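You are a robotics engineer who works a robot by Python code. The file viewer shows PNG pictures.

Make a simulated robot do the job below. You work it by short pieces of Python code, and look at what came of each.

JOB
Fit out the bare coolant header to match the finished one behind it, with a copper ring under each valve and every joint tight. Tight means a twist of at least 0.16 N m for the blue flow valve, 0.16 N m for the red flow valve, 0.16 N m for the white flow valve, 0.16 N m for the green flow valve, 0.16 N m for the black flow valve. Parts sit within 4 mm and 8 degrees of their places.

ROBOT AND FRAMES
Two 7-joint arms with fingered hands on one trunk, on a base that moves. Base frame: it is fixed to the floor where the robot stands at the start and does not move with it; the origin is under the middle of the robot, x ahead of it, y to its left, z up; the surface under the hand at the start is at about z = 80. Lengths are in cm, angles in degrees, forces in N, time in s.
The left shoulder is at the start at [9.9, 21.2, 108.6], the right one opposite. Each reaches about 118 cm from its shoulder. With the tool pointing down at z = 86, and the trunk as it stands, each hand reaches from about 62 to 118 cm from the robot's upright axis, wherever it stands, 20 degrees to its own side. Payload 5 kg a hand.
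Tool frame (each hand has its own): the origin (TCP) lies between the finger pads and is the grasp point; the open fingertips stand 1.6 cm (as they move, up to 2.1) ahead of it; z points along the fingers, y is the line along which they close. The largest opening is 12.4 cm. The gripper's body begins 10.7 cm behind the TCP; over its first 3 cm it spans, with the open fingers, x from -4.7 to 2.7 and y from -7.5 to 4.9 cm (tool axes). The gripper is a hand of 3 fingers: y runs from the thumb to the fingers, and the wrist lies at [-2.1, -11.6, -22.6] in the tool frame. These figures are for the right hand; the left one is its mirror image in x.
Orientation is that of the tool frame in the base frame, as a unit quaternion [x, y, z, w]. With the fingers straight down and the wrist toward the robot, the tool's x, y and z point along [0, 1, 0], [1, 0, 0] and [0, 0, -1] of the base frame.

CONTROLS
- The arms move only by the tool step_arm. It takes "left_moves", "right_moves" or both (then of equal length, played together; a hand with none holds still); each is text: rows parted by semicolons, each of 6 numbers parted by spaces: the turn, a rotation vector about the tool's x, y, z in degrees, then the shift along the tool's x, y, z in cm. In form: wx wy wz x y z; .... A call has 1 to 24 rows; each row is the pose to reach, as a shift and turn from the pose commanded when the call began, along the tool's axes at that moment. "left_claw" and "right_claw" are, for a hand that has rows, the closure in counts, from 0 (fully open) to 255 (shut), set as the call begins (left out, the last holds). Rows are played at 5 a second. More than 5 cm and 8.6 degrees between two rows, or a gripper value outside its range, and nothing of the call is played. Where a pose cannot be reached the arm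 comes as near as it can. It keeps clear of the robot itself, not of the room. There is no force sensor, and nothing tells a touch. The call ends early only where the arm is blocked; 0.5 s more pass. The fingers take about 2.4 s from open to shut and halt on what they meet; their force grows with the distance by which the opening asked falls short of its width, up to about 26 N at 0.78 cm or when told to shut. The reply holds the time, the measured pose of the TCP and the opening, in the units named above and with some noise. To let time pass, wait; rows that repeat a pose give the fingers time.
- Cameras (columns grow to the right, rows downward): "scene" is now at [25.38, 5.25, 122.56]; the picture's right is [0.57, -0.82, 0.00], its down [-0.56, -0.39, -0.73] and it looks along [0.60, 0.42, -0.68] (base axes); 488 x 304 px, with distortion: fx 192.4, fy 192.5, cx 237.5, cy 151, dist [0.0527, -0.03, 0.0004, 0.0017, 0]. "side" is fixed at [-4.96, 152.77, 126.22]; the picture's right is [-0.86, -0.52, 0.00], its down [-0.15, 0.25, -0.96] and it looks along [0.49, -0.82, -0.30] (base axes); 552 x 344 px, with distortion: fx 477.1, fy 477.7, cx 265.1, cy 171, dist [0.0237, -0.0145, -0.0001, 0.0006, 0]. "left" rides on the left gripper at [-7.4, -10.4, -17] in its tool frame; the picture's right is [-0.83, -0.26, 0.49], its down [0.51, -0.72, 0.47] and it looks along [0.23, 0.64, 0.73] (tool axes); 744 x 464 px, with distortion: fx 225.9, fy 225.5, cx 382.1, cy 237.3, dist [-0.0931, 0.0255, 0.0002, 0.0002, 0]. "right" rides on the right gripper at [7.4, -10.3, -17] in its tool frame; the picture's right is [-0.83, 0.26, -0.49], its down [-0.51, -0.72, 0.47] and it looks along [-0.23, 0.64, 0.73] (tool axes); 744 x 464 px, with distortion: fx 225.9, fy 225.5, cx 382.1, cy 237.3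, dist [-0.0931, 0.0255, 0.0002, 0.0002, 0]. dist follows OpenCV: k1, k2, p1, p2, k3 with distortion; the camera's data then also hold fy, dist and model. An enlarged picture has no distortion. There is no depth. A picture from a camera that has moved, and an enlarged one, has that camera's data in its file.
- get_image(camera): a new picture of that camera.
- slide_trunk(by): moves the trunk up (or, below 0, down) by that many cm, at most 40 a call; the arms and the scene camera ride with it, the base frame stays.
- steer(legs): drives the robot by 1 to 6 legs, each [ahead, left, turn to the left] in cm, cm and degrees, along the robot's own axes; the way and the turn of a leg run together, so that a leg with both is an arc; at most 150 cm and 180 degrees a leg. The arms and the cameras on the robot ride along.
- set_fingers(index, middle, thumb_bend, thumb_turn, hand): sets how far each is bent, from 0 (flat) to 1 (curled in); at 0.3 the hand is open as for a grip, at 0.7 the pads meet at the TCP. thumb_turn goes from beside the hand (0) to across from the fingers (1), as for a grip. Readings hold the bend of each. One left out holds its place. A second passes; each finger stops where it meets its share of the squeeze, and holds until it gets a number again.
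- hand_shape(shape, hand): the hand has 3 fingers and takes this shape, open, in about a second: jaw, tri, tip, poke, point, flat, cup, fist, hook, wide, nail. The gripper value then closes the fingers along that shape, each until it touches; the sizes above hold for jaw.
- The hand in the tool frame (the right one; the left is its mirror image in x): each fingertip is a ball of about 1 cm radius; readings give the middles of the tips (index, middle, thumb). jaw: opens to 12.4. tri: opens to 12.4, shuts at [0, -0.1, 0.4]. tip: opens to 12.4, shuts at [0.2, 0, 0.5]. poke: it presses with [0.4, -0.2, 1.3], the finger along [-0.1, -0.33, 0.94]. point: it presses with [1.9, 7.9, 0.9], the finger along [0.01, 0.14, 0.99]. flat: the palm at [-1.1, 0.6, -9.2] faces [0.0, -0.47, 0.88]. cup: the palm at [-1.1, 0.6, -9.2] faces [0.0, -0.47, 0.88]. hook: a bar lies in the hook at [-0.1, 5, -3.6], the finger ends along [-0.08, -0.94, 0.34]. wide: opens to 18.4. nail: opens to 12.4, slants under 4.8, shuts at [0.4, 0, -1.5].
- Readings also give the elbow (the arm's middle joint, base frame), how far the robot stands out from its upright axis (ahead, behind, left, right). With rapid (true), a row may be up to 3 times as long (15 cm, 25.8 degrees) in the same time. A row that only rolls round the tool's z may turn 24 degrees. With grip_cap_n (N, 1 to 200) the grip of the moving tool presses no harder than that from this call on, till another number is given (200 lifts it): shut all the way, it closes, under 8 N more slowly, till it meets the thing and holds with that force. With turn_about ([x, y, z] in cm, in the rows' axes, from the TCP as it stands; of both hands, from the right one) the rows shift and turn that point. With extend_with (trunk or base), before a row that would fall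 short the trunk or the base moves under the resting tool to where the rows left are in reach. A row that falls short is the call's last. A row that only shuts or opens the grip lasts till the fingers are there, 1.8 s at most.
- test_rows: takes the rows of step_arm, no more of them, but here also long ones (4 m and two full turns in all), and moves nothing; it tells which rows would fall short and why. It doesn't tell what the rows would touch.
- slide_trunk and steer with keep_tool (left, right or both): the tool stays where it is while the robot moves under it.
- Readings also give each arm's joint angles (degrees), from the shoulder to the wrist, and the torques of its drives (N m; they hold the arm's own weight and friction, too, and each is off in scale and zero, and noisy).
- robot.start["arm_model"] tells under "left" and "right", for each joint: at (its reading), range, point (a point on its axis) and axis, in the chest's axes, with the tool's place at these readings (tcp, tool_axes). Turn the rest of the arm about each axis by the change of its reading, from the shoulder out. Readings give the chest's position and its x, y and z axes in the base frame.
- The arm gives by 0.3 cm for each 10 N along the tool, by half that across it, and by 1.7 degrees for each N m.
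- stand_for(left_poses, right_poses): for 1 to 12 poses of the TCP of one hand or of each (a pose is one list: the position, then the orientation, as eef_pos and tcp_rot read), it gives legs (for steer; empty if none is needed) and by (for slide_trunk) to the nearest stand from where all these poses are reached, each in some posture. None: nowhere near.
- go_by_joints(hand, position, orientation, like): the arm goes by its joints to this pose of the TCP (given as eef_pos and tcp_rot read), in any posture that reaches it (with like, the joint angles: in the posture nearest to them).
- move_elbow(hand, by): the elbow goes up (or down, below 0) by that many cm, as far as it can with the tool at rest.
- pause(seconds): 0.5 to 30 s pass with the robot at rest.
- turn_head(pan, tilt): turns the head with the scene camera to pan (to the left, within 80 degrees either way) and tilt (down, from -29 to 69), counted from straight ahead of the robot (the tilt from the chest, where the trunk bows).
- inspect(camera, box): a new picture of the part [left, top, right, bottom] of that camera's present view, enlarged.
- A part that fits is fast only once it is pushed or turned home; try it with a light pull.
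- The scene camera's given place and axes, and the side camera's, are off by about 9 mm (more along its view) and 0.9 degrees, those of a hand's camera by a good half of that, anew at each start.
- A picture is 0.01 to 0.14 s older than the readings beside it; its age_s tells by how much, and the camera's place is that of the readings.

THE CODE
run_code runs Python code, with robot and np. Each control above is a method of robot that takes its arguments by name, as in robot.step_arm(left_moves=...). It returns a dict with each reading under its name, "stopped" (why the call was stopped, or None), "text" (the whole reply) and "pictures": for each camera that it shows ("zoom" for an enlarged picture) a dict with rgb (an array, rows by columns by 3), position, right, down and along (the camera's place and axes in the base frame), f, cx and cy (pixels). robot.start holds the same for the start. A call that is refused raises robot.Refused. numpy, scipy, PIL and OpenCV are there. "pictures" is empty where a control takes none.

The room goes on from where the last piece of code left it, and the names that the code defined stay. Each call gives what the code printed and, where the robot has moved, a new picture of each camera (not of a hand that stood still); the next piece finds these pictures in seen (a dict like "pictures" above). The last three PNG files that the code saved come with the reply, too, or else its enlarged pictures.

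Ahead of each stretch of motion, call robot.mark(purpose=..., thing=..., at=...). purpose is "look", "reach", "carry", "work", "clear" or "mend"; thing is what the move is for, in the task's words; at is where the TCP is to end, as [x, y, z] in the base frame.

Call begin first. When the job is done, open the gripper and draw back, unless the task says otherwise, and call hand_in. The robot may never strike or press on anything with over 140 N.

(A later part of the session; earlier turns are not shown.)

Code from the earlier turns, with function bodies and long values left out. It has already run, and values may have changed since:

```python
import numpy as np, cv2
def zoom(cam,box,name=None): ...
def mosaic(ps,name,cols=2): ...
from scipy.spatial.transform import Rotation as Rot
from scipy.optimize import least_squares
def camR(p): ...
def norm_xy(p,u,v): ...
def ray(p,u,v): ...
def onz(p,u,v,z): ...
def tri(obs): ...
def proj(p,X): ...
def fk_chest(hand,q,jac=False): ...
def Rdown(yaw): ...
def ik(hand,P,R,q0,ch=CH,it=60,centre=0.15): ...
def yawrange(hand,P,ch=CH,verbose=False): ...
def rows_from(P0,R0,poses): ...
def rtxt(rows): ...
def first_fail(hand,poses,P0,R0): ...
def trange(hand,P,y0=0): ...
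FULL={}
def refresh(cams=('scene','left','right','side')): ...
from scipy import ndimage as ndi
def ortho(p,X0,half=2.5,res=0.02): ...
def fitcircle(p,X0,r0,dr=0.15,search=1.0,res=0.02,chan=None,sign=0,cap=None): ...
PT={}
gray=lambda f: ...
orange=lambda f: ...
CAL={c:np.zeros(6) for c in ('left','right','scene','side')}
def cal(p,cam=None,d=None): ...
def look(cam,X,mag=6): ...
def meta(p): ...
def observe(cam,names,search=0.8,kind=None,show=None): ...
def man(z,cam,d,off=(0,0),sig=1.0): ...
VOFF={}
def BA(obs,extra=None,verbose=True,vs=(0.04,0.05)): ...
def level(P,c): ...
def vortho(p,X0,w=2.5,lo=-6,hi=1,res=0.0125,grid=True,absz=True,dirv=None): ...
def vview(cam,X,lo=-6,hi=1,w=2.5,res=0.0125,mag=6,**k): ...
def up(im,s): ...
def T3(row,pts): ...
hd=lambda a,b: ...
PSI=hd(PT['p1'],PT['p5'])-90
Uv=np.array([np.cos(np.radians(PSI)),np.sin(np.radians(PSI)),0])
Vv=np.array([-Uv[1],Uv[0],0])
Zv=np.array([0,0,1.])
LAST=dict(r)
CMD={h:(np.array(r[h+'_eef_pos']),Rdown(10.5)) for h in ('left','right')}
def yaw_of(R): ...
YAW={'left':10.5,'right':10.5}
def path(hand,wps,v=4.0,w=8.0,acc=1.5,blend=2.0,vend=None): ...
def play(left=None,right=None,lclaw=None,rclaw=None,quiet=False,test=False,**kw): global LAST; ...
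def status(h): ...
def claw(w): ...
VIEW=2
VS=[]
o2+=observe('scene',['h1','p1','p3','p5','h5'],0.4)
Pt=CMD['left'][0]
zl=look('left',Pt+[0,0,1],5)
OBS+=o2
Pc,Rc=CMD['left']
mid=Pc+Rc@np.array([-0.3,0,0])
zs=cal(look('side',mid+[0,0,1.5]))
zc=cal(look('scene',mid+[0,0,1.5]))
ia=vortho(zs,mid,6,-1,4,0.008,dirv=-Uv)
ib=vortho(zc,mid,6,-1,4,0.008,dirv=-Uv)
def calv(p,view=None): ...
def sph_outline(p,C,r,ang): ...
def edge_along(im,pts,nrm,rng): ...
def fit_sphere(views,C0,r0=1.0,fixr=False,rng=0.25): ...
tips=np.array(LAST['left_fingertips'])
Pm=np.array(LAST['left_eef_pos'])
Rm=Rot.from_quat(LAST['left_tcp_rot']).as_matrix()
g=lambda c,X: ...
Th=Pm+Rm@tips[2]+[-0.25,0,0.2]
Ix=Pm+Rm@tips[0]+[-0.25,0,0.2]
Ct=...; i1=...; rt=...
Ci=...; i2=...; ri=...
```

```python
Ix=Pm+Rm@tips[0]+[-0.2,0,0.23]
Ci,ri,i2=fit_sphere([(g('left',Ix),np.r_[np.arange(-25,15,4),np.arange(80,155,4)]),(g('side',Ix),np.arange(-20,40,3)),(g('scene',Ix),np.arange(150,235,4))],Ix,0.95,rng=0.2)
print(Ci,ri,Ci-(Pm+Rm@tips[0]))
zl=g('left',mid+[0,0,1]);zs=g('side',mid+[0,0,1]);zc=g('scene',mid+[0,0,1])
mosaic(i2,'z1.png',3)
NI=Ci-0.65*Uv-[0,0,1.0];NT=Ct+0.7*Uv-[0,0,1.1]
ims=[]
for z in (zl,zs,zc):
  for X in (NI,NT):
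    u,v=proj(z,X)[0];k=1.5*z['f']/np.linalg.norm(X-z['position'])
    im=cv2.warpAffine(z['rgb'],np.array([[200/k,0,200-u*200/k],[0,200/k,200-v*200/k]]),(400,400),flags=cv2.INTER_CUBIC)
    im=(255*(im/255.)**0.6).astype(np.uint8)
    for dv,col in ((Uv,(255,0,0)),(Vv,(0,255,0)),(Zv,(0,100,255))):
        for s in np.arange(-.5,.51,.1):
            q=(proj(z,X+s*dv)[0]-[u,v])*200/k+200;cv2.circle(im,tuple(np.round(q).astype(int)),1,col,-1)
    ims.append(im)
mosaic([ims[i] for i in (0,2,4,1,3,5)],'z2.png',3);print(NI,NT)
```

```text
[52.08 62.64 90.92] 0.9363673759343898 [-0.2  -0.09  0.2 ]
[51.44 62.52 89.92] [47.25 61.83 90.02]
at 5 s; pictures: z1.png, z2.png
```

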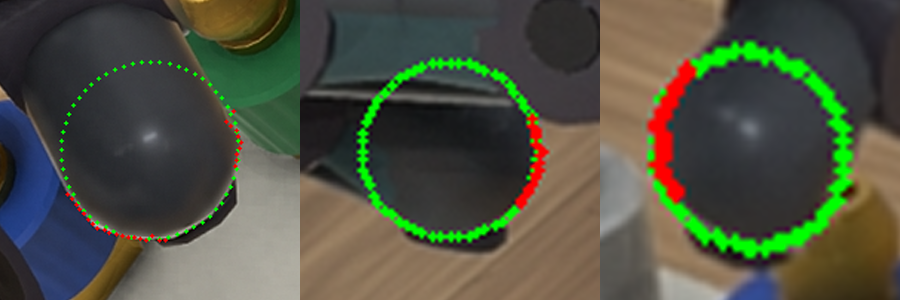

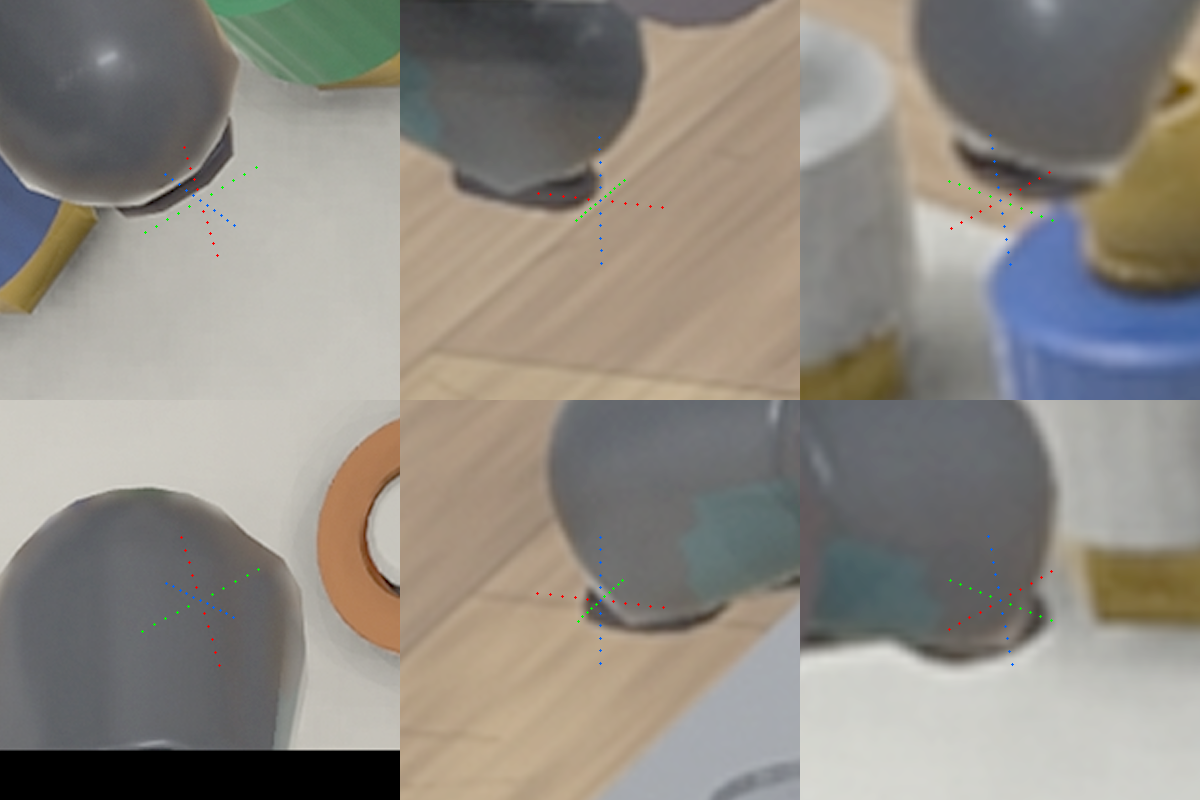

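```python
def hull_pts(p,X,prof,n=120,ax=None):
    th=np.linspace(0,2*np.pi,60,endpoint=False)
    P=np.concatenate([np.stack([r*np.cos(th),r*np.sin(th),np.full(60,dz)],1) for r,dz in prof])
    if ax is not None: P=P@ax.T
    uv=proj(p,P+X);H=cv2.convexHull(uv.astype(np.float32))[:,0].astype(float);H=np.vstack([H,H[:1]])
    s=np.r_[0,np.cumsum(np.linalg.norm(np.diff(H,axis=0),axis=1))];t=np.linspace(0,s[-1],n,endpoint=False)
    Q=np.stack([np.interp(t,s,H[:,0]),np.interp(t,s,H[:,1])],1);T=np.roll(Q,-1,0)-np.roll(Q,1,0);N=np.stack([T[:,1],-T[:,0]],1);N/=np.linalg.norm(N,axis=1)[:,None]
    if ((Q-Q.mean(0))*N).sum()<0: N=-N
    return Q,N
def fitsil(p,X,prof,search=0.4,chan=None,sign=0,sel=None):
    X=np.array(X,float);Q,N=hull_pts(p,X,prof);sc=p['f']/((X-p['position'])@p['along'])
    if sel is not None: m=sel(Q,N);Q,N=Q[m],N[m]
    f=p['rgb'].astype(float)
    if chan is not None: f=chan(f)[...,None]
    f=ndi.gaussian_filter(f,(0.9,0.9,0));gy,gx=np.gradient(f,axis=(0,1))
    def score(dx,dy):
        xx=dx[...,None]+Q[:,0];yy=dy[...,None]+Q[:,1];s=0
        for k in range(f.shape[2]):
            a=ndi.map_coordinates(gx[...,k],[yy,xx],order=1)*N[:,0]+ndi.map_coordinates(gy[...,k],[yy,xx],order=1)*N[:,1]
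            s=s+(np.abs(a) if sign==0 else np.maximum(sign*a,0))
        return np.sqrt(s+1e-9).mean(-1)
    b=np.zeros(2)
    for d in (np.arange(-search*sc,search*sc+.01,0.7),np.arange(-6,7)*0.15):
        DX,DY=np.meshgrid(b[0]+d,b[1]+d);S_=score(DX,DY);i=np.unravel_index(S_.argmax(),S_.shape);b=np.array([DX[i],DY[i]])
    uv=proj(p,X)[0]+b;k=np.abs(Q-Q.mean(0)).max()*1.5
    c0=hull_pts(p,X,prof)[0].mean(0)+b;k=max(k,np.abs(Q+b-c0).max()*1.3)
    im=cv2.warpAffine(p['rgb'],np.array([[125/k,0,125-c0[0]*125/k],[0,125/k,125-c0[1]*125/k]]),(250,250),flags=cv2.INTER_CUBIC)
    for q in (Q+b)[::2]: cv2.circle(im,tuple(np.round((q-c0)*125/k+125).astype(int)),1,(0,255,0),-1)
    return uv,S_.max(),im
RING=[(1.17,0.125),(1.2,0.09),(1.2,-0.09),(1.17,-0.125)]
ochan=lambda f:(f[...,0]-f[...,1])
def observe_ring(cam,names,search=0.35):
    out=[]
    for n in names:
        z=look(cam,PT[n]);zc=calv(z);uv,s,im=fitsil(zc,PT[n],RING,search)
        cv2.putText(im,cam[:2]+' '+n,(2,14),0,0.5,(255,255,0),1);VS.append(cv2.resize(im,(170,170)))
        X=onz(zc,*uv,PT[n][2]);print(cam,n,X,'d',(X-PT[n])[:2],'s %.1f'%s)
        out.append(dict(p=meta(z),n=n,xy=norm_xy(z,*uv),stand=0,view=VIEW,f=z['f']))
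    return out
for i in range(1,6): PT['r%d'%i][2]=83.0
VS=[];R5=['r%d'%i for i in range(1,6)]
o=observe_ring('side',R5,0.2)+observe_ring('scene',R5,0.2)+observe_ring('left',['r1'],0.2)
mosaic(VS,'z1.png',6)
OBS=[q for q in OBS if q['n'][0]!='r']+o
e=BA(OBS,level,vs=(0.12,0.15))
```

```text
side r1 [49.88 62.76 83.  ] d [-0.01  0.06] s 5.7
side r2 [48.98 67.81 83.  ] d [ 0.04 -0.01] s 7.3
side r3 [47.99 72.94 83.  ] d [0.02 0.01] s 7.7
side r4 [47.03 78.05 83.  ] d [0.01 0.01] s 7.8
side r5 [46.05 83.17 83.  ] d [ 0.01 -0.  ] s 7.9
scene r1 [49.95 62.74 83.  ] d [0.06 0.04] s 7.7
scene r2 [48.99 67.86 83.  ] d [0.06 0.04] s 7.9
scene r3 [48.05 72.99 83.  ] d [0.08 0.06] s 7.9
scene r4 [47.07 78.07 83.  ] d [0.05 0.03] s 7.9
scene r5 [46.03 83.01 83.  ] d [-0.01 -0.16] s 6.1
left r1 [49.94 62.74 83.  ] d [0.05 0.04] s 5.6
left [ 0.31  0.4  -0.12 -0.08 -0.08  0.12] sd [0.21 0.15 0.15 0.24 0.24 0.25]
right [-0.15  0.04 -0.12  0.04 -0.33  0.62] sd [0.18 0.16 0.15 0.23 0.23 0.26]
scene [-0.18 -0.7  -0.52  0.24 -0.04 -1.65] sd [0.19 0.17 0.15 0.25 0.28 0.29]
side [-0.18  0.17  0.35  0.1   0.11 -0.07] sd [0.16 0.17 0.26 0.44 0.39 0.5 ]
h1 [66.61 19.88 87.14] [0.22 0.21 0.29]
h2 [67.59 14.76 88.63] [0.22 0.21 0.28]
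h3 [68.55  9.65 90.13] [0.23 0.22 0.28]
h4 [69.53  4.54 91.63] [0.23 0.23 0.29]
h5 [70.5  -0.58 93.12] [0.24 0.24 0.29]
p1 [49.98 52.77 84.88] [0.22 0.2  0.28]
p2 [51.17 46.47 84.88] [0.22 0.2  0.28]
p3 [52.36 40.18 84.88] [0.22 0.2  0.28]
p4 [53.56 33.89 84.88] [0.21 0.19 0.28]
p5 [54.75 27.6  84.88] [0.21 0.2  0.28]
r1 [49.92 62.75 82.98] [0.24 0.22 0.28]
r2 [48.98 67.85 82.98] [0.24 0.23 0.28]
r3 [48.01 72.96 82.98] [0.25 0.24 0.28]
r4 [47.04 78.08 82.98] [0.26 0.25 0.28]
r5 [46.08 83.17 82.98] [0.26 0.26 0.28]
v1 [58.18 64.31 86.14] [0.24 0.22 0.29]
v2 [57.2  69.43 86.14] [0.24 0.23 0.29]
v3 [56.24 74.55 86.14] [0.25 0.24 0.29]
v4 [55.27 79.66 86.14] [0.26 0.25 0.29]
v5 [54.3  84.77 86.14] [0.27 0.26 0.29]
SE {0: array([0., 0., 0.])} rms mm 0.07267807162929871
at 5 s; pictures: z1.png
```

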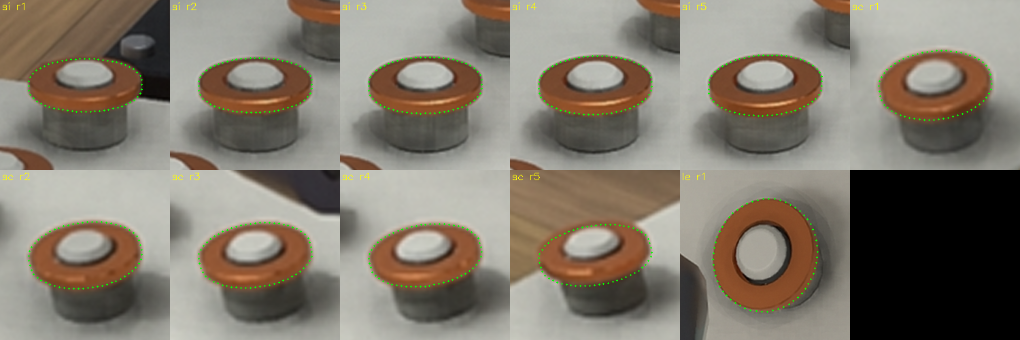

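```python
OBS=[q for q in OBS if not(q['n']=='r5' and q['p']['cam']=='scene')]
NC=np.array([49.39,62.23,89.97])
lc=calv(dict(FULL['left'],cam='left'));NCAM=camR(lc).T@(NC-lc['position']);print(NCAM)
tgt=CMD['left'][0]+PT['r1']-NC
robot.mark(purpose='reach',thing='copper ring',at=list(tgt))
play(path('left',[(np.r_[tgt[:2],tgt[2]+3.5],PSI),(tgt,PSI)],v=2.5,vend=0.7))
refresh();VIEW+=1
def pnp(obs,rs=0.15,ts=0.3,verbose=True):
    cam=obs[0]['p']['cam']
    def res(d):
        out=[]
        for o in obs:
            q=cal(o['p'],cam,CAL[cam]+d);Y=camR(q).T@(PT[o['n']]-q['position']);out+=list((Y[:2]/Y[2]-o['xy'])*Y[2]/0.015)
        return np.r_[out,d[:3]/rs,d[3:]/ts]
    s=least_squares(res,np.zeros(6),loss='soft_l1');VOFF[(VIEW,cam)]=s.x
    if verbose: print('pnp',cam,s.x,'res mm',(s.fun[:-6]*0.15).round(2))
    return s.x
VS=[]
o=observe('left',['p1','p2','p3','v1'],0.4)+observe_ring('left',['r1'])
pnp(o);mosaic(VS,'z1.png',6)
lc=calv(dict(FULL['left'],cam='left'));print('nail centre - ring',lc['position']+camR(lc)@NCAM-PT['r1'])
ia=vortho(calv(look('side',PT['r1'])),PT['r1'],5,-1.5,2.5,0.008,dirv=-Uv)
mosaic([ia,look('left',PT['r1'],6)],'z2.png',1)
```

```text
[-0.46  4.11 19.9 ]
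t 6.5 left cmd [50.17 63.22 82.29] yaw 10.7 err [-0.01 -0.07 -0.2 ] [-0.18  0.15 -0.2 ] w 3.46 [0.7, 0.93, 0.5, 1.0]
   tips [[-0.28, 2.69, -1.48], [1.34, -0.43, -5.73], [-0.33, -2.8, -1.63]] q [11.6, 92.7, 17.7, 110.1, 73.3, -48.9, 28.3] tau [21.92, 34.35, 22.91, -1.88, 0.06, 0.32, 0.16] elbow [-5.4, 67.76, 110.24]
left p1 [49.9  52.69 84.88] d [-0.08 -0.08] r 0.660 s 4.5
left p2 [51.1  46.4  84.88] d [-0.07 -0.07] r 0.660 s 4.2
left p3 [52.29 40.11 84.88] d [-0.07 -0.07] r 0.660 s 4.4
left v1 [58.34 64.15 86.14] d [ 0.17 -0.17] r 0.385 s 0.8
left r1 [49.84 62.67 82.98] d [-0.08 -0.08] s 5.4
pnp left [-0.01 -0.08 -0.06 -0.07 -0.02  0.03] res mm [-0.03 -0.13  0.04  0.01  0.03  0.09 -0.36  1.91  0.12 -0.3 ]
nail centre - ring [-0.02  0.14 -0.05]
at 7 s; pictures: scene, left, side, z1.png, z2.png
```

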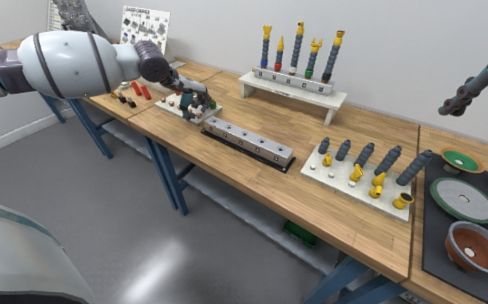

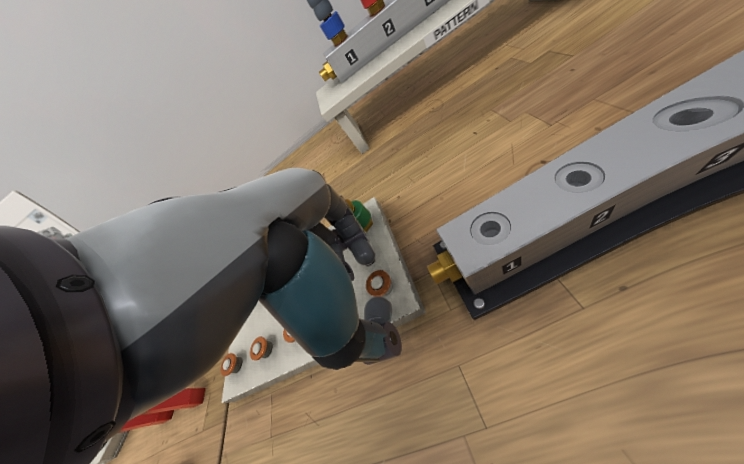

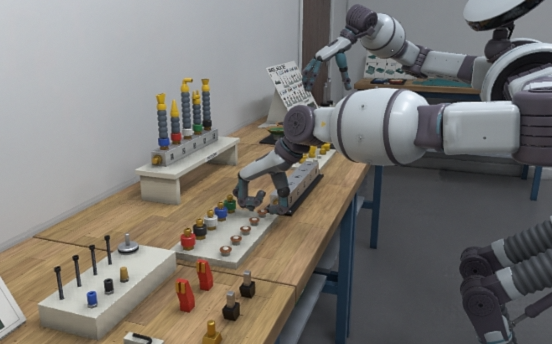

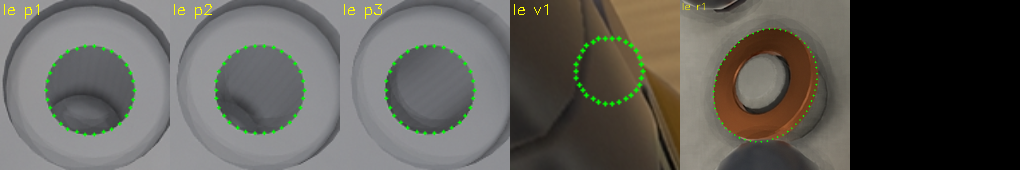

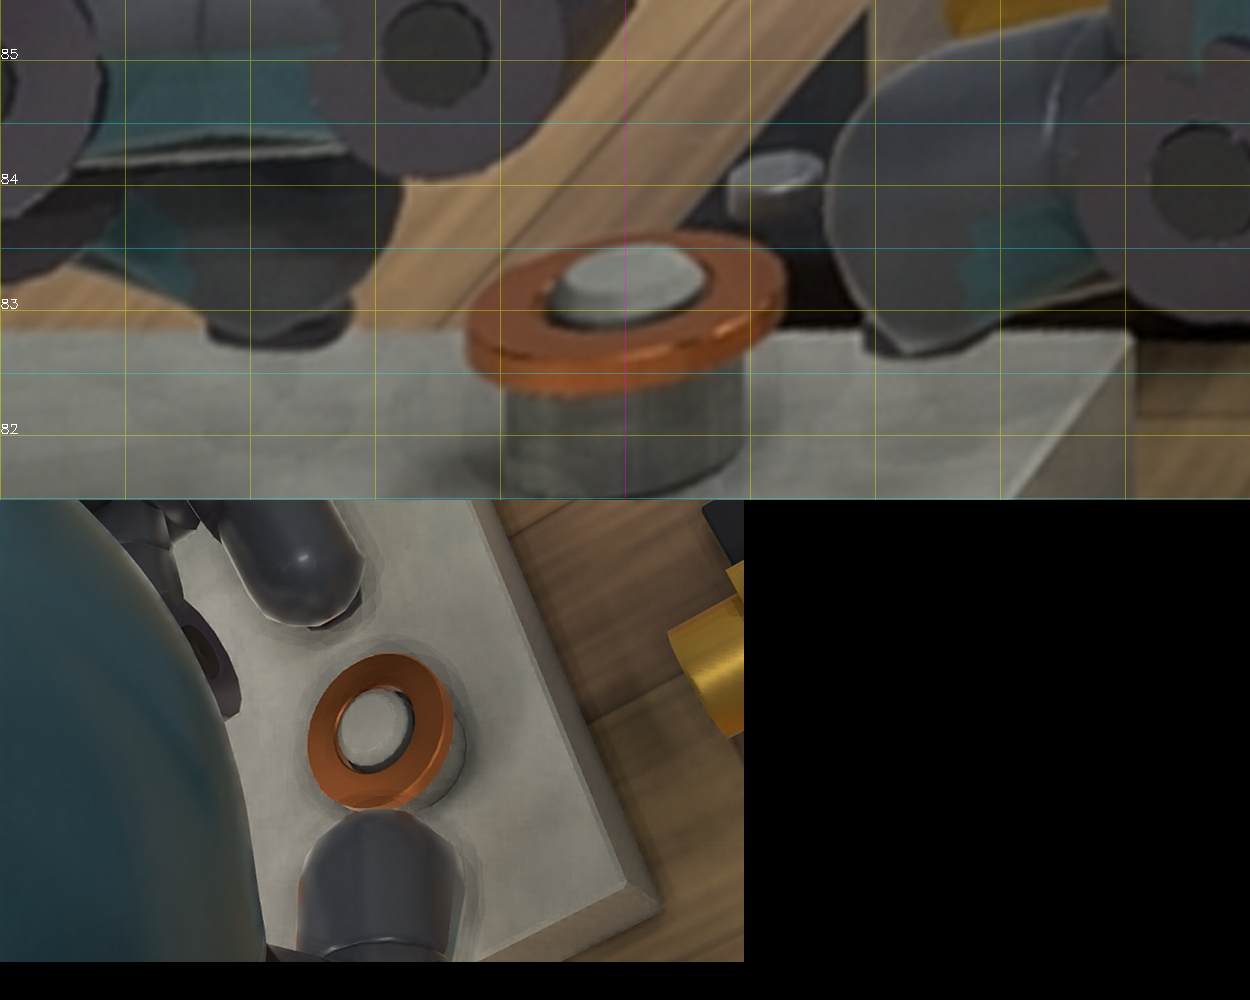

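```python
def step(hand,d=(0,0,0),n=1,dyaw=0):
    p=np.r_[CMD[hand][0]+np.array(d,float),YAW[hand]+dyaw];return [p]*n
play(step('left',(0.02,-0.14,0.11),2),lclaw=claw(2.5))
refresh();VIEW+=1;VS=[]
o=observe('left',['p1','p2','p3'],0.4)+observe_ring('left',['r1'])
pnp(o)
lc=calv(dict(FULL['left'],cam='left'));print('nail centre - ring',lc['position']+camR(lc)@NCAM-PT['r1'])
ia=vortho(calv(look('side',PT['r1'])),PT['r1'],5,-1.5,2.5,0.008,dirv=-Uv)
mosaic([ia,look('left',PT['r1'],6)],'z2.png',1)
```

```text
t 7.4 left cmd [50.19 63.08 82.4 ] yaw 10.7 err [-0.24 -0.13 -0.13] [ 0.    0.   -0.12] w 2.44 [0.73, 0.94, 0.5, 1.0]
   tips [[-0.39, 1.91, -1.65], [1.32, -0.36, -5.86], [-0.26, -2.12, -1.77]] q [11.8, 92.6, 17.8, 110.3, 73.2, -49.2, 28.4] tau [21.1, 36.38, 22.73, -2.34, 0.18, 0.35, 0.07] elbow [-5.51, 67.44, 110.32]
left p1 [49.91 52.65 84.88] d [-0.07 -0.12] r 0.660 s 4.6
left p2 [51.1  46.37 84.88] d [-0.07 -0.11] r 0.660 s 4.2
left p3 [52.28 40.08 84.88] d [-0.09 -0.1 ] r 0.660 s 4.4
left r1 [49.86 62.63 82.98] d [-0.07 -0.13] s 4.5
pnp left [-0.   -0.   -0.03 -0.12 -0.01  0.06] res mm [-0.03  0.    0.04  0.03 -0.02 -0.03  0.01 -0.  ]
nail centre - ring [ 0.   -0.02  0.11]
at 7 s; pictures: scene, left, side, z2.png
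```

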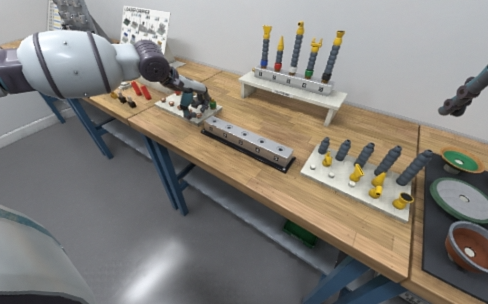

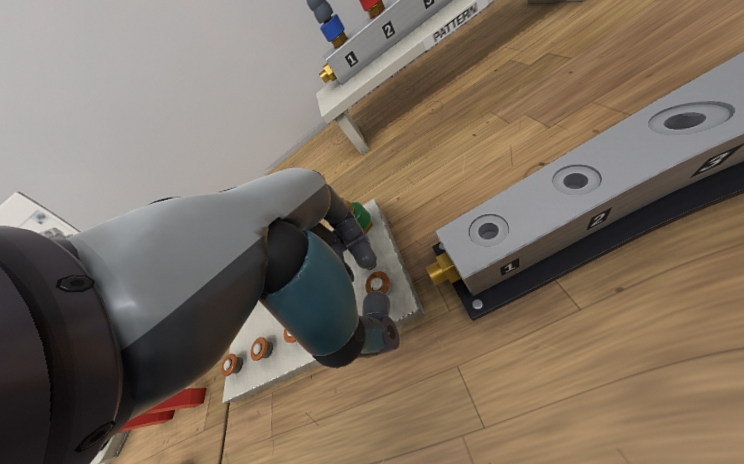

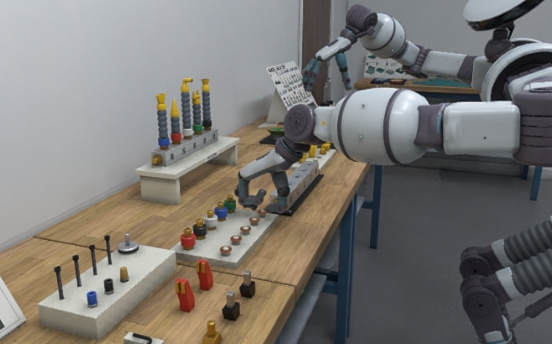

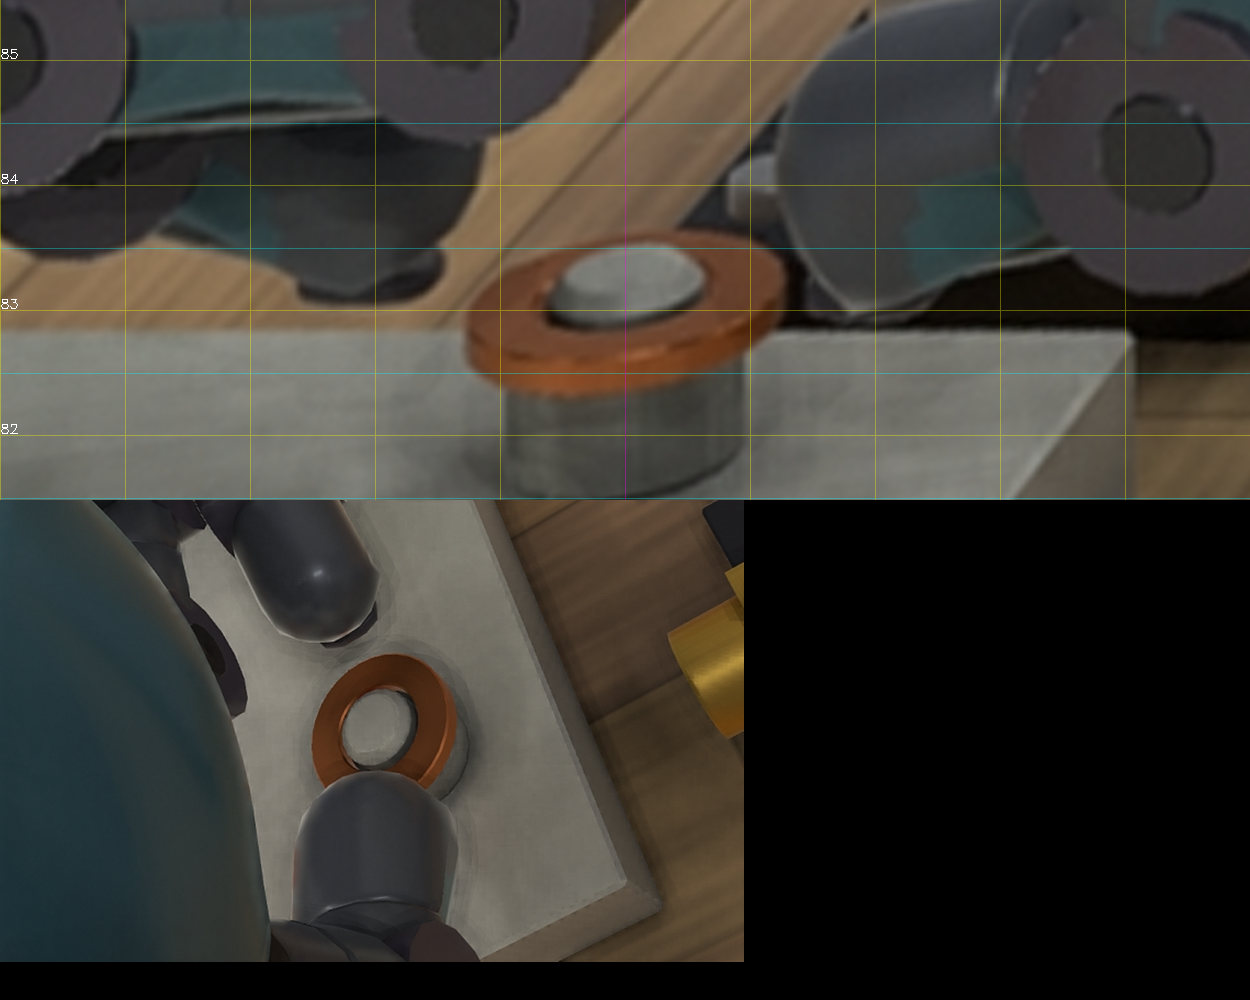

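```python
play(step('left',(0,0.02,-0.18),1),quiet=True)
play(step('left',(0,0,0),1),lclaw=255,grip_cap_n=5)
refresh();VIEW+=1;VS=[]
o=observe('left',['p1','p2','p3'],0.4);pnp(o)
lc=calv(dict(FULL['left'],cam='left'));print('nail centre - ring',lc['position']+camR(lc)@NCAM-PT['r1'])
ia=vortho(calv(look('side',PT['r1'])),PT['r1'],5,-1.5,2.5,0.008,dirv=-Uv)
mosaic([ia,look('left',PT['r1'],6)],'z2.png',1)
```

```text
t 9.2 left cmd [50.19 63.1  82.22] yaw 10.7 err [0.08 0.03 0.02] [ 0.    0.   -0.12] w 1.58 [0.73, 0.96, 0.5, 1.0]
   tips [[-0.62, 1.76, -1.4], [1.3, -0.39, -6.24], [-0.28, -2.15, -1.74]] q [11.5, 92.9, 17.6, 110.1, 73.3, -48.7, 28.5] tau [20.8, 35.71, 22.54, -2.06, 0.3, 0.38, 0.16] elbow [-5.38, 67.87, 110.39]
left p1 [49.93 52.79 84.88] d [-0.05  0.02] r 0.660 s 4.4
left p2 [51.11 46.51 84.88] d [-0.05  0.03] r 0.660 s 4.2
left p3 [52.3  40.23 84.88] d [-0.07  0.05] r 0.660 s 4.4
pnp left [-0.01 -0.01 -0.03  0.   -0.05 -0.01] res mm [-0.01  0.    0.03  0.02 -0.02 -0.02]
nail centre - ring [ 0.08  0.07 -0.01]
at 9 s; pictures: scene, left, side, z2.png
```

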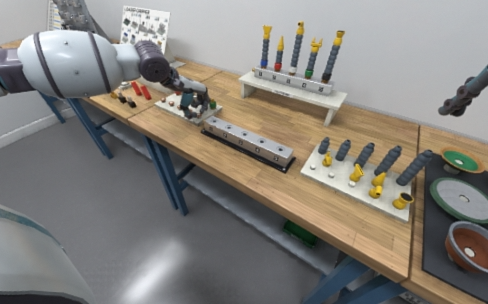

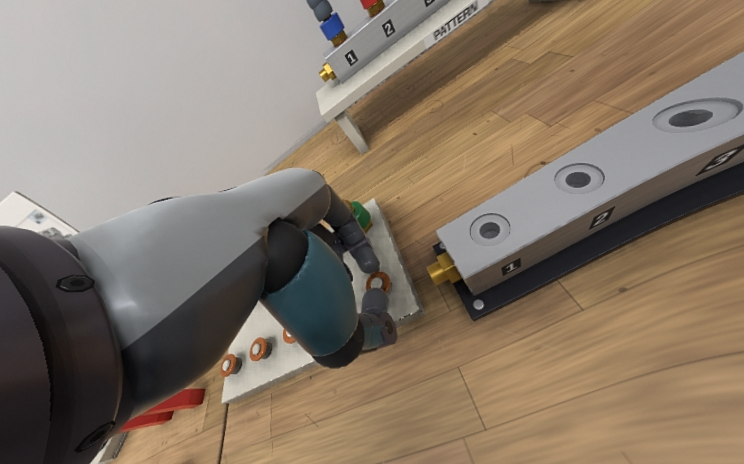

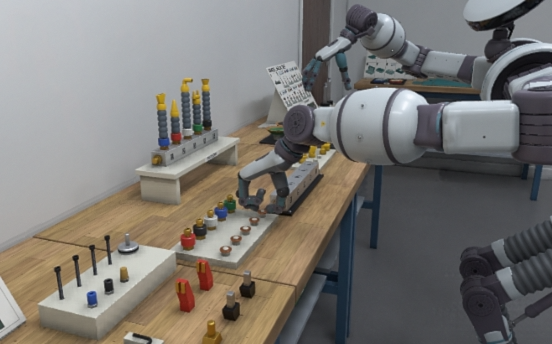

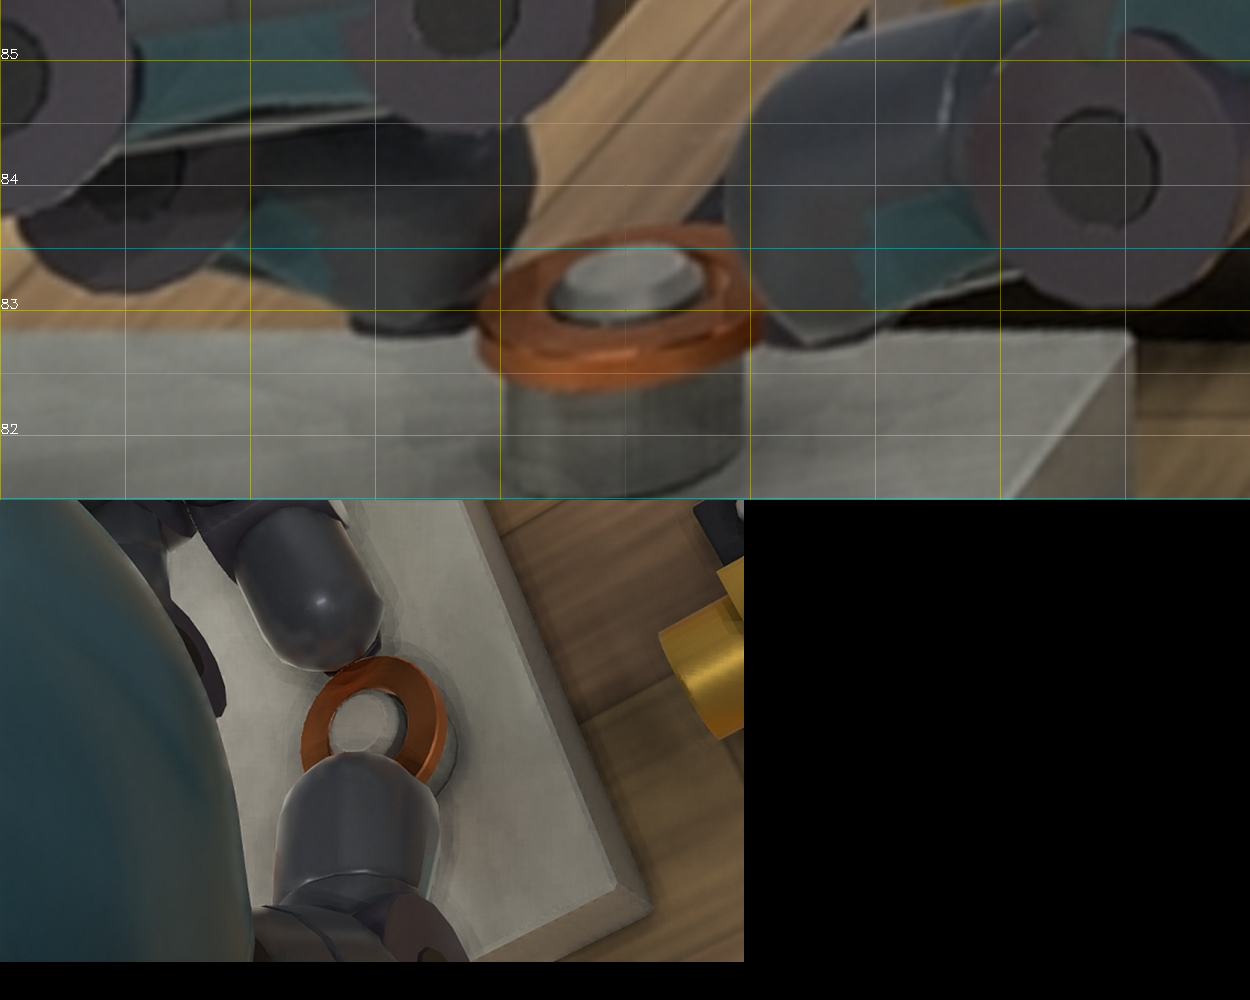

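```python
def lift_rows(hand,n=2,dz=0.8):
    return [np.r_[CMD[hand][0]+[0,0,dz*(k+1)],YAW[hand]] for k in range(n)]
def path_from(hand,pre,wps,**k):
    keep=CMD[hand],YAW[hand]
    CMD[hand]=(pre[-1][:3],Rdown(pre[-1][3]));YAW[hand]=pre[-1][3]
    try: return list(pre)+path(hand,wps,**k)
    finally: CMD[hand],YAW[hand]=keep
OFFR=CMD['left'][0]-PT['r1'];print(OFFR)
seat=lambda i:PT['p%d'%i]+[0,0,0.12]
tgt=seat(1)+OFFR
robot.mark(purpose='carry',thing='copper ring',at=list(tgt))
c=CMD['left'][0]
play(path_from('left',lift_rows('left'),[(np.r_[c[:2],tgt[2]+2.5],PSI),(tgt+[0,0,2.5],PSI),(tgt+[0,0,1.0],PSI)],v=3,vend=0.7))
refresh();VIEW+=1;VS=[]
o=observe('left',['p2','p3','p4'],0.4);pnp(o)
lc=calv(dict(FULL['left'],cam='left'));print('nail centre - seat',lc['position']+camR(lc)@NCAM-seat(1))
ia=vortho(calv(look('side',seat(1))),seat(1),5,-1.5,3,0.008,dirv=-Uv)
mosaic([ia,look('left',seat(1)+[0,0,1],6)],'z2.png',1)
```

```text
[ 0.27  0.34 -0.77]
t 11.6 left cmd [50.25 53.11 85.23] yaw 10.7 err [ 0.03 -0.14  0.08] [ 0.    0.   -0.12] w 1.55 [0.73, 1.0, 0.5, 1.0]
   tips [[-0.62, 1.76, -1.4], [1.36, -0.28, -6.87], [-0.35, -1.99, -1.7]] q [10.3, 99.5, 19.7, 121.2, 68.1, -51.3, 45.7] tau [21.59, 31.8, 21.63, -3.82, -0.13, 0.21, 0.23] elbow [-2.7, 67.57, 115.17]
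left p2 [51.38 46.5  84.88] d [0.21 0.02] r 0.660 s 4.4
left p3 [52.56 40.19 84.88] d [0.2 0. ] r 0.660 s 4.4
left p4 [53.76 33.88 84.88] d [ 0.2  -0.01] r 0.660 s 4.3
pnp left [-0.02  0.01 -0.04  0.05  0.16 -0.07] res mm [ 0.02  0.02 -0.02 -0.    0.   -0.01]
nail centre - seat [ 0.07 -0.09  1.06]
at 12 s; pictures: scene, left, side, z2.png
```

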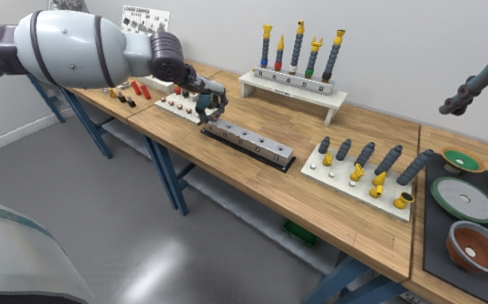

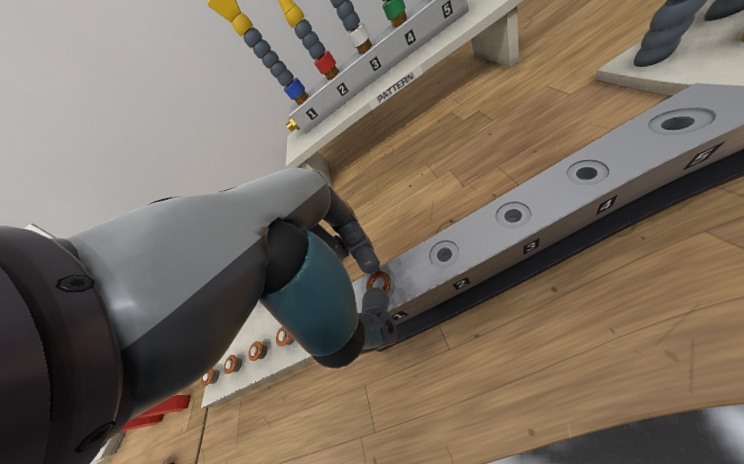

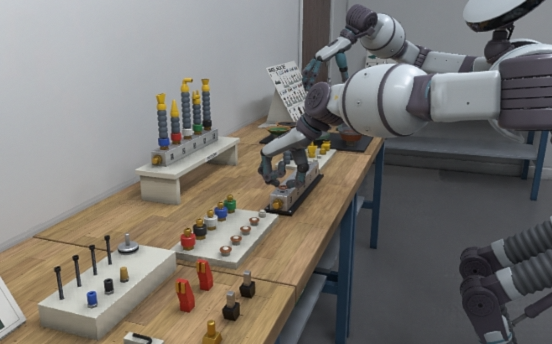

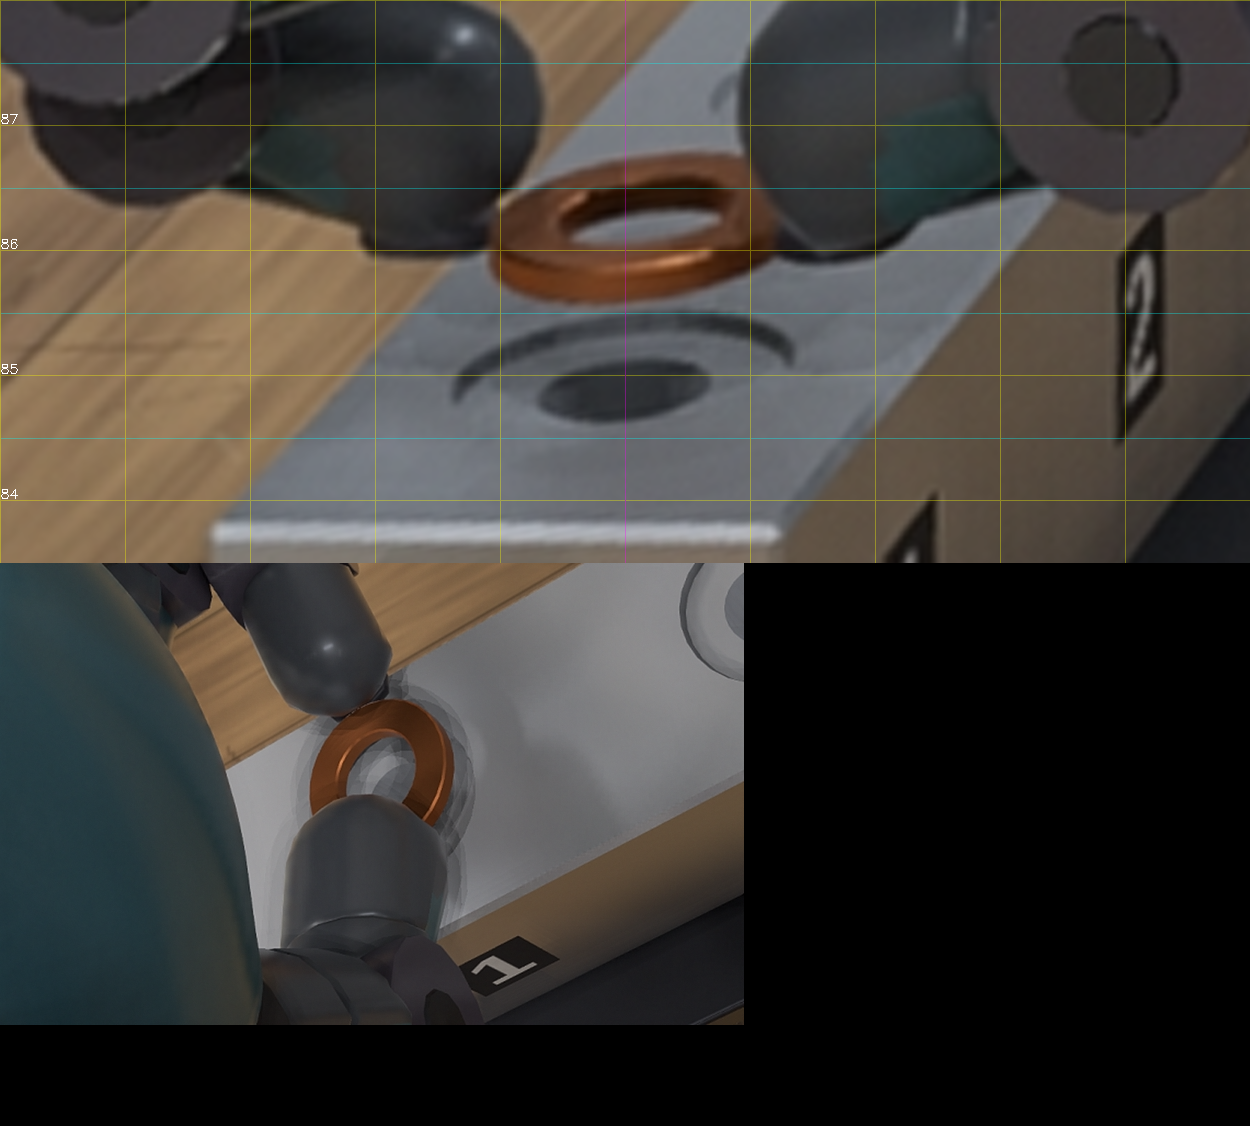

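```python
def held_ring(X0,cams=('left','side','scene'),search=0.35):
    rays=[];ims=[]
    for c in cams:
        z=calv(look(c,X0));uv,s,im=fitsil(z,X0,RING,search,chan=lambda f:200*(f[...,0]-f[...,2])/(f.sum(-1)+40),sign=-1);rays.append((z,*uv));ims.append(im)
    return rays,ims
VS=[];o=observe('scene',['p2','p3','p4','p5','h1','h3','v1','v3'],0.4);pnp([q for q in o if q['s']>2])
X0=seat(1)+[0.03,-0.05,1.15]
rays,ims=held_ring(X0);X,res_=tri(rays);print(X-seat(1),res_,tri(rays[:2])[0]-seat(1));mosaic(ims,'z1.png',3)
```

```text
scene p2 [51.2  46.45 84.88] d [ 0.03 -0.02] r 0.660 s 3.2
scene p3 [52.4  40.16 84.88] d [ 0.04 -0.02] r 0.660 s 3.7
scene p4 [53.59 33.87 84.88] d [ 0.03 -0.02] r 0.660 s 4.1
scene p5 [54.77 27.58 84.88] d [ 0.02 -0.02] r 0.660 s 4.2
scene h1 [66.62 19.84 87.14] d [ 0.02 -0.04] r 0.385 s 3.5
scene h3 [68.57  9.62 90.13] d [ 0.02 -0.03] r 0.385 s 3.5
scene v1 [57.95 64.55 86.14] d [-0.22  0.23] r 0.385 s 0.9
scene v3 [55.78 74.83 86.14] d [-0.46  0.29] r 0.385 s 0.4
pnp scene [ 0.01 -0.04 -0.03  0.01  0.01 -0.01] res mm [ 0.01 -0.03 -0.04  0.05  0.02  0.02  0.04 -0.04 -0.06 -0.04  0.02  0.03]
[-0.02 -0.21  1.08] [0.01, 0.02, 0.01] [-0.02 -0.21  1.08]
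at 12 s; pictures: z1.png
```

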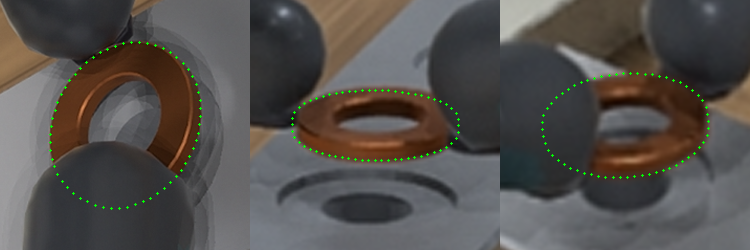

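```python
def locate(cam,names,search=0.4,smin=2.0,verbose=False):
    import io,contextlib
    with contextlib.redirect_stdout(io.StringIO()):
        o=observe(cam,names,search)
    good=[q for q in o if q['s']>smin]
    if len(good)<len(o): print(cam,'dropped',[q['n'] for q in o if q['s']<=smin])
    if good: pnp(good)
    return good
def newview():
    global VIEW,VS
    refresh();VIEW+=1;VS=[]
def ring_vs_seat(i,dz,lnames,snames):
    newview();locate('left',lnames);locate('scene',snames)
    rays,ims=held_ring(seat(i)+[0,0,dz]);X,res_=tri(rays);print('ring - seat',X-seat(i),res_)
    ia=vortho(calv(look('side',seat(i))),seat(i),4,-1,2,0.008,dirv=-Uv)
    mosaic([np.hstack(ims),ia],'z1.png',1)
    return X-seat(i)
c=CMD['left'][0]
play(path('left',[(c+[0.02,0.21,-0.4],PSI),(c+[0.02,0.21,-0.88],PSI)],v=0.5))
d=ring_vs_seat(1,0.2,['p2','p3','p4'],['p3','p4','p5','h1','h3'])
```

```text
t 12.3 left cmd [50.27 53.32 84.35] yaw 10.7 err [ 0.07 -0.12  0.06] [ 0.    0.   -0.12] w 1.55 [0.73, 1.0, 0.5, 1.0]
   tips [[-0.62, 1.76, -1.4], [1.36, -0.28, -6.87], [-0.35, -1.99, -1.7]] q [9.5, 99.6, 19.4, 120.9, 67.4, -50.3, 46.0] tau [22.51, 30.49, 20.81, -2.44, -0.3, 0.17, 0.06] elbow [-2.53, 67.5, 115.21]
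pnp left [ 0.   -0.01  0.02 -0.06 -0.03  0.09] res mm [-0.   -0.   -0.   -0.01  0.    0.01]
pnp scene [-0.01 -0.03 -0.02  0.    0.   -0.01] res mm [-0.05  0.04  0.05  0.01  0.01 -0.08 -0.02 -0.02  0.01  0.04]
ring - seat [0.08 0.   0.2 ] [0.03, 0.03, 0.0]
at 12 s; pictures: scene, left, side, z1.png
```

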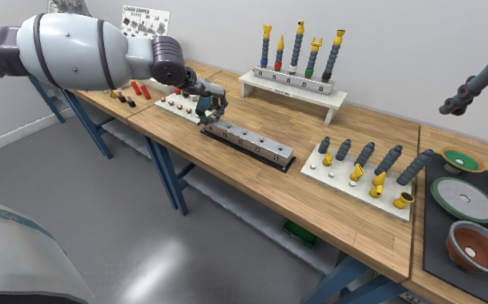

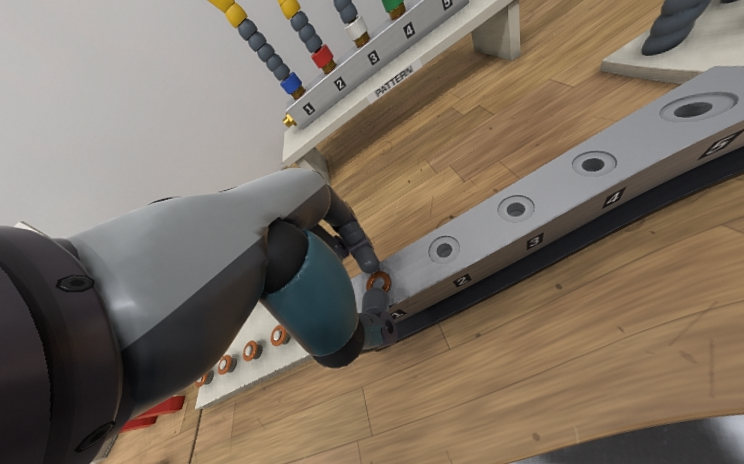

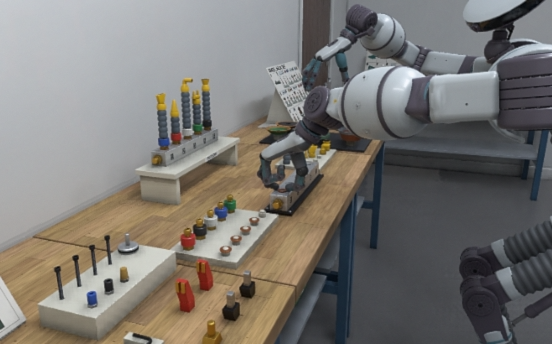

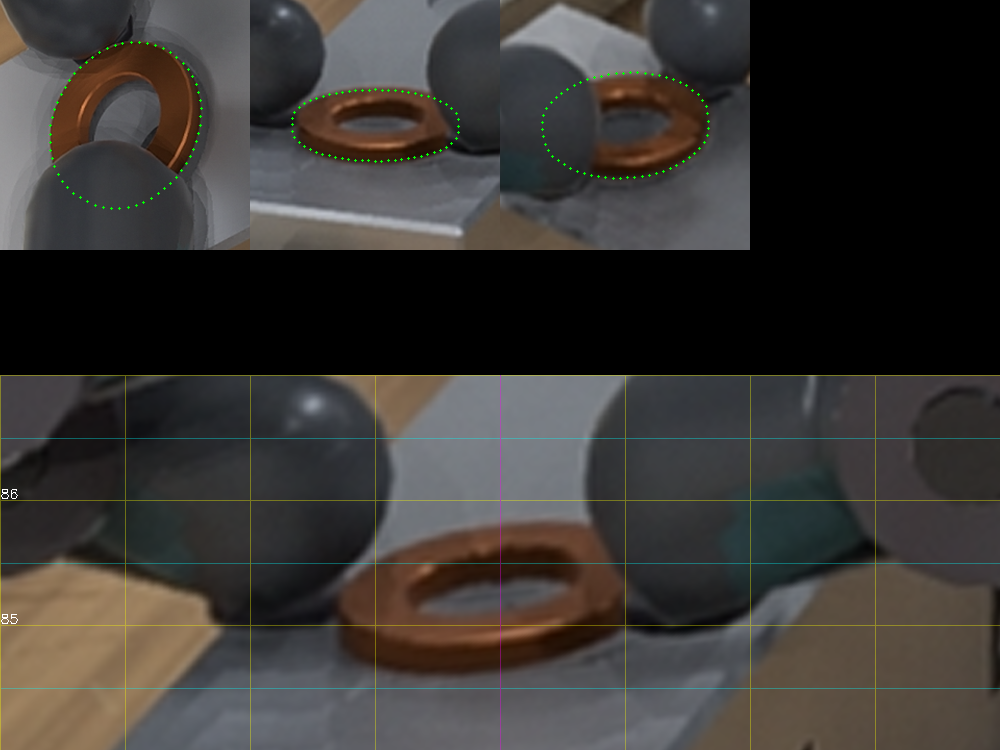

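```python
play(step('left',(-0.07,-0.01,-0.08),1),quiet=True)
robot.mark(purpose='clear',thing='copper ring',at=list(CMD['left'][0]+[0,0,2]))
play(step('left',(0,0,0),1),lclaw=claw(3.3))
d=ring_vs_seat(1,0.0,['p2','p3','p4'],['p3','p4','p5','h1','h3'])
```

```text
t 14.2 left cmd [50.2  53.31 84.27] yaw 10.7 err [ 0.13 -0.09  0.07] [ 0.    0.   -0.12] w 3.46 [0.7, 0.93, 0.5, 1.0]
   tips [[-0.43, 2.7, -1.48], [1.32, -0.53, -5.76], [-0.31, -2.75, -1.71]] q [9.5, 99.5, 19.3, 120.9, 67.2, -50.2, 46.1] tau [22.52, 31.93, 21.94, -3.21, -0.09, 0.2, 0.24] elbow [-2.53, 67.5, 115.21]
pnp left [-0.01 -0.01 -0.05 -0.01 -0.1   0.18] res mm [ 0.02  0.02 -0.01 -0.02 -0.01 -0.01]
pnp scene [ 0.   -0.03 -0.02  0.02  0.01 -0.01] res mm [-0.05  0.05  0.05 -0.01  0.02 -0.05 -0.03 -0.04  0.01  0.05]
ring - seat [-0.02 -0.04  0.07] [0.02, 0.02, 0.01]
at 14 s; pictures: scene, left, side, z1.png
```

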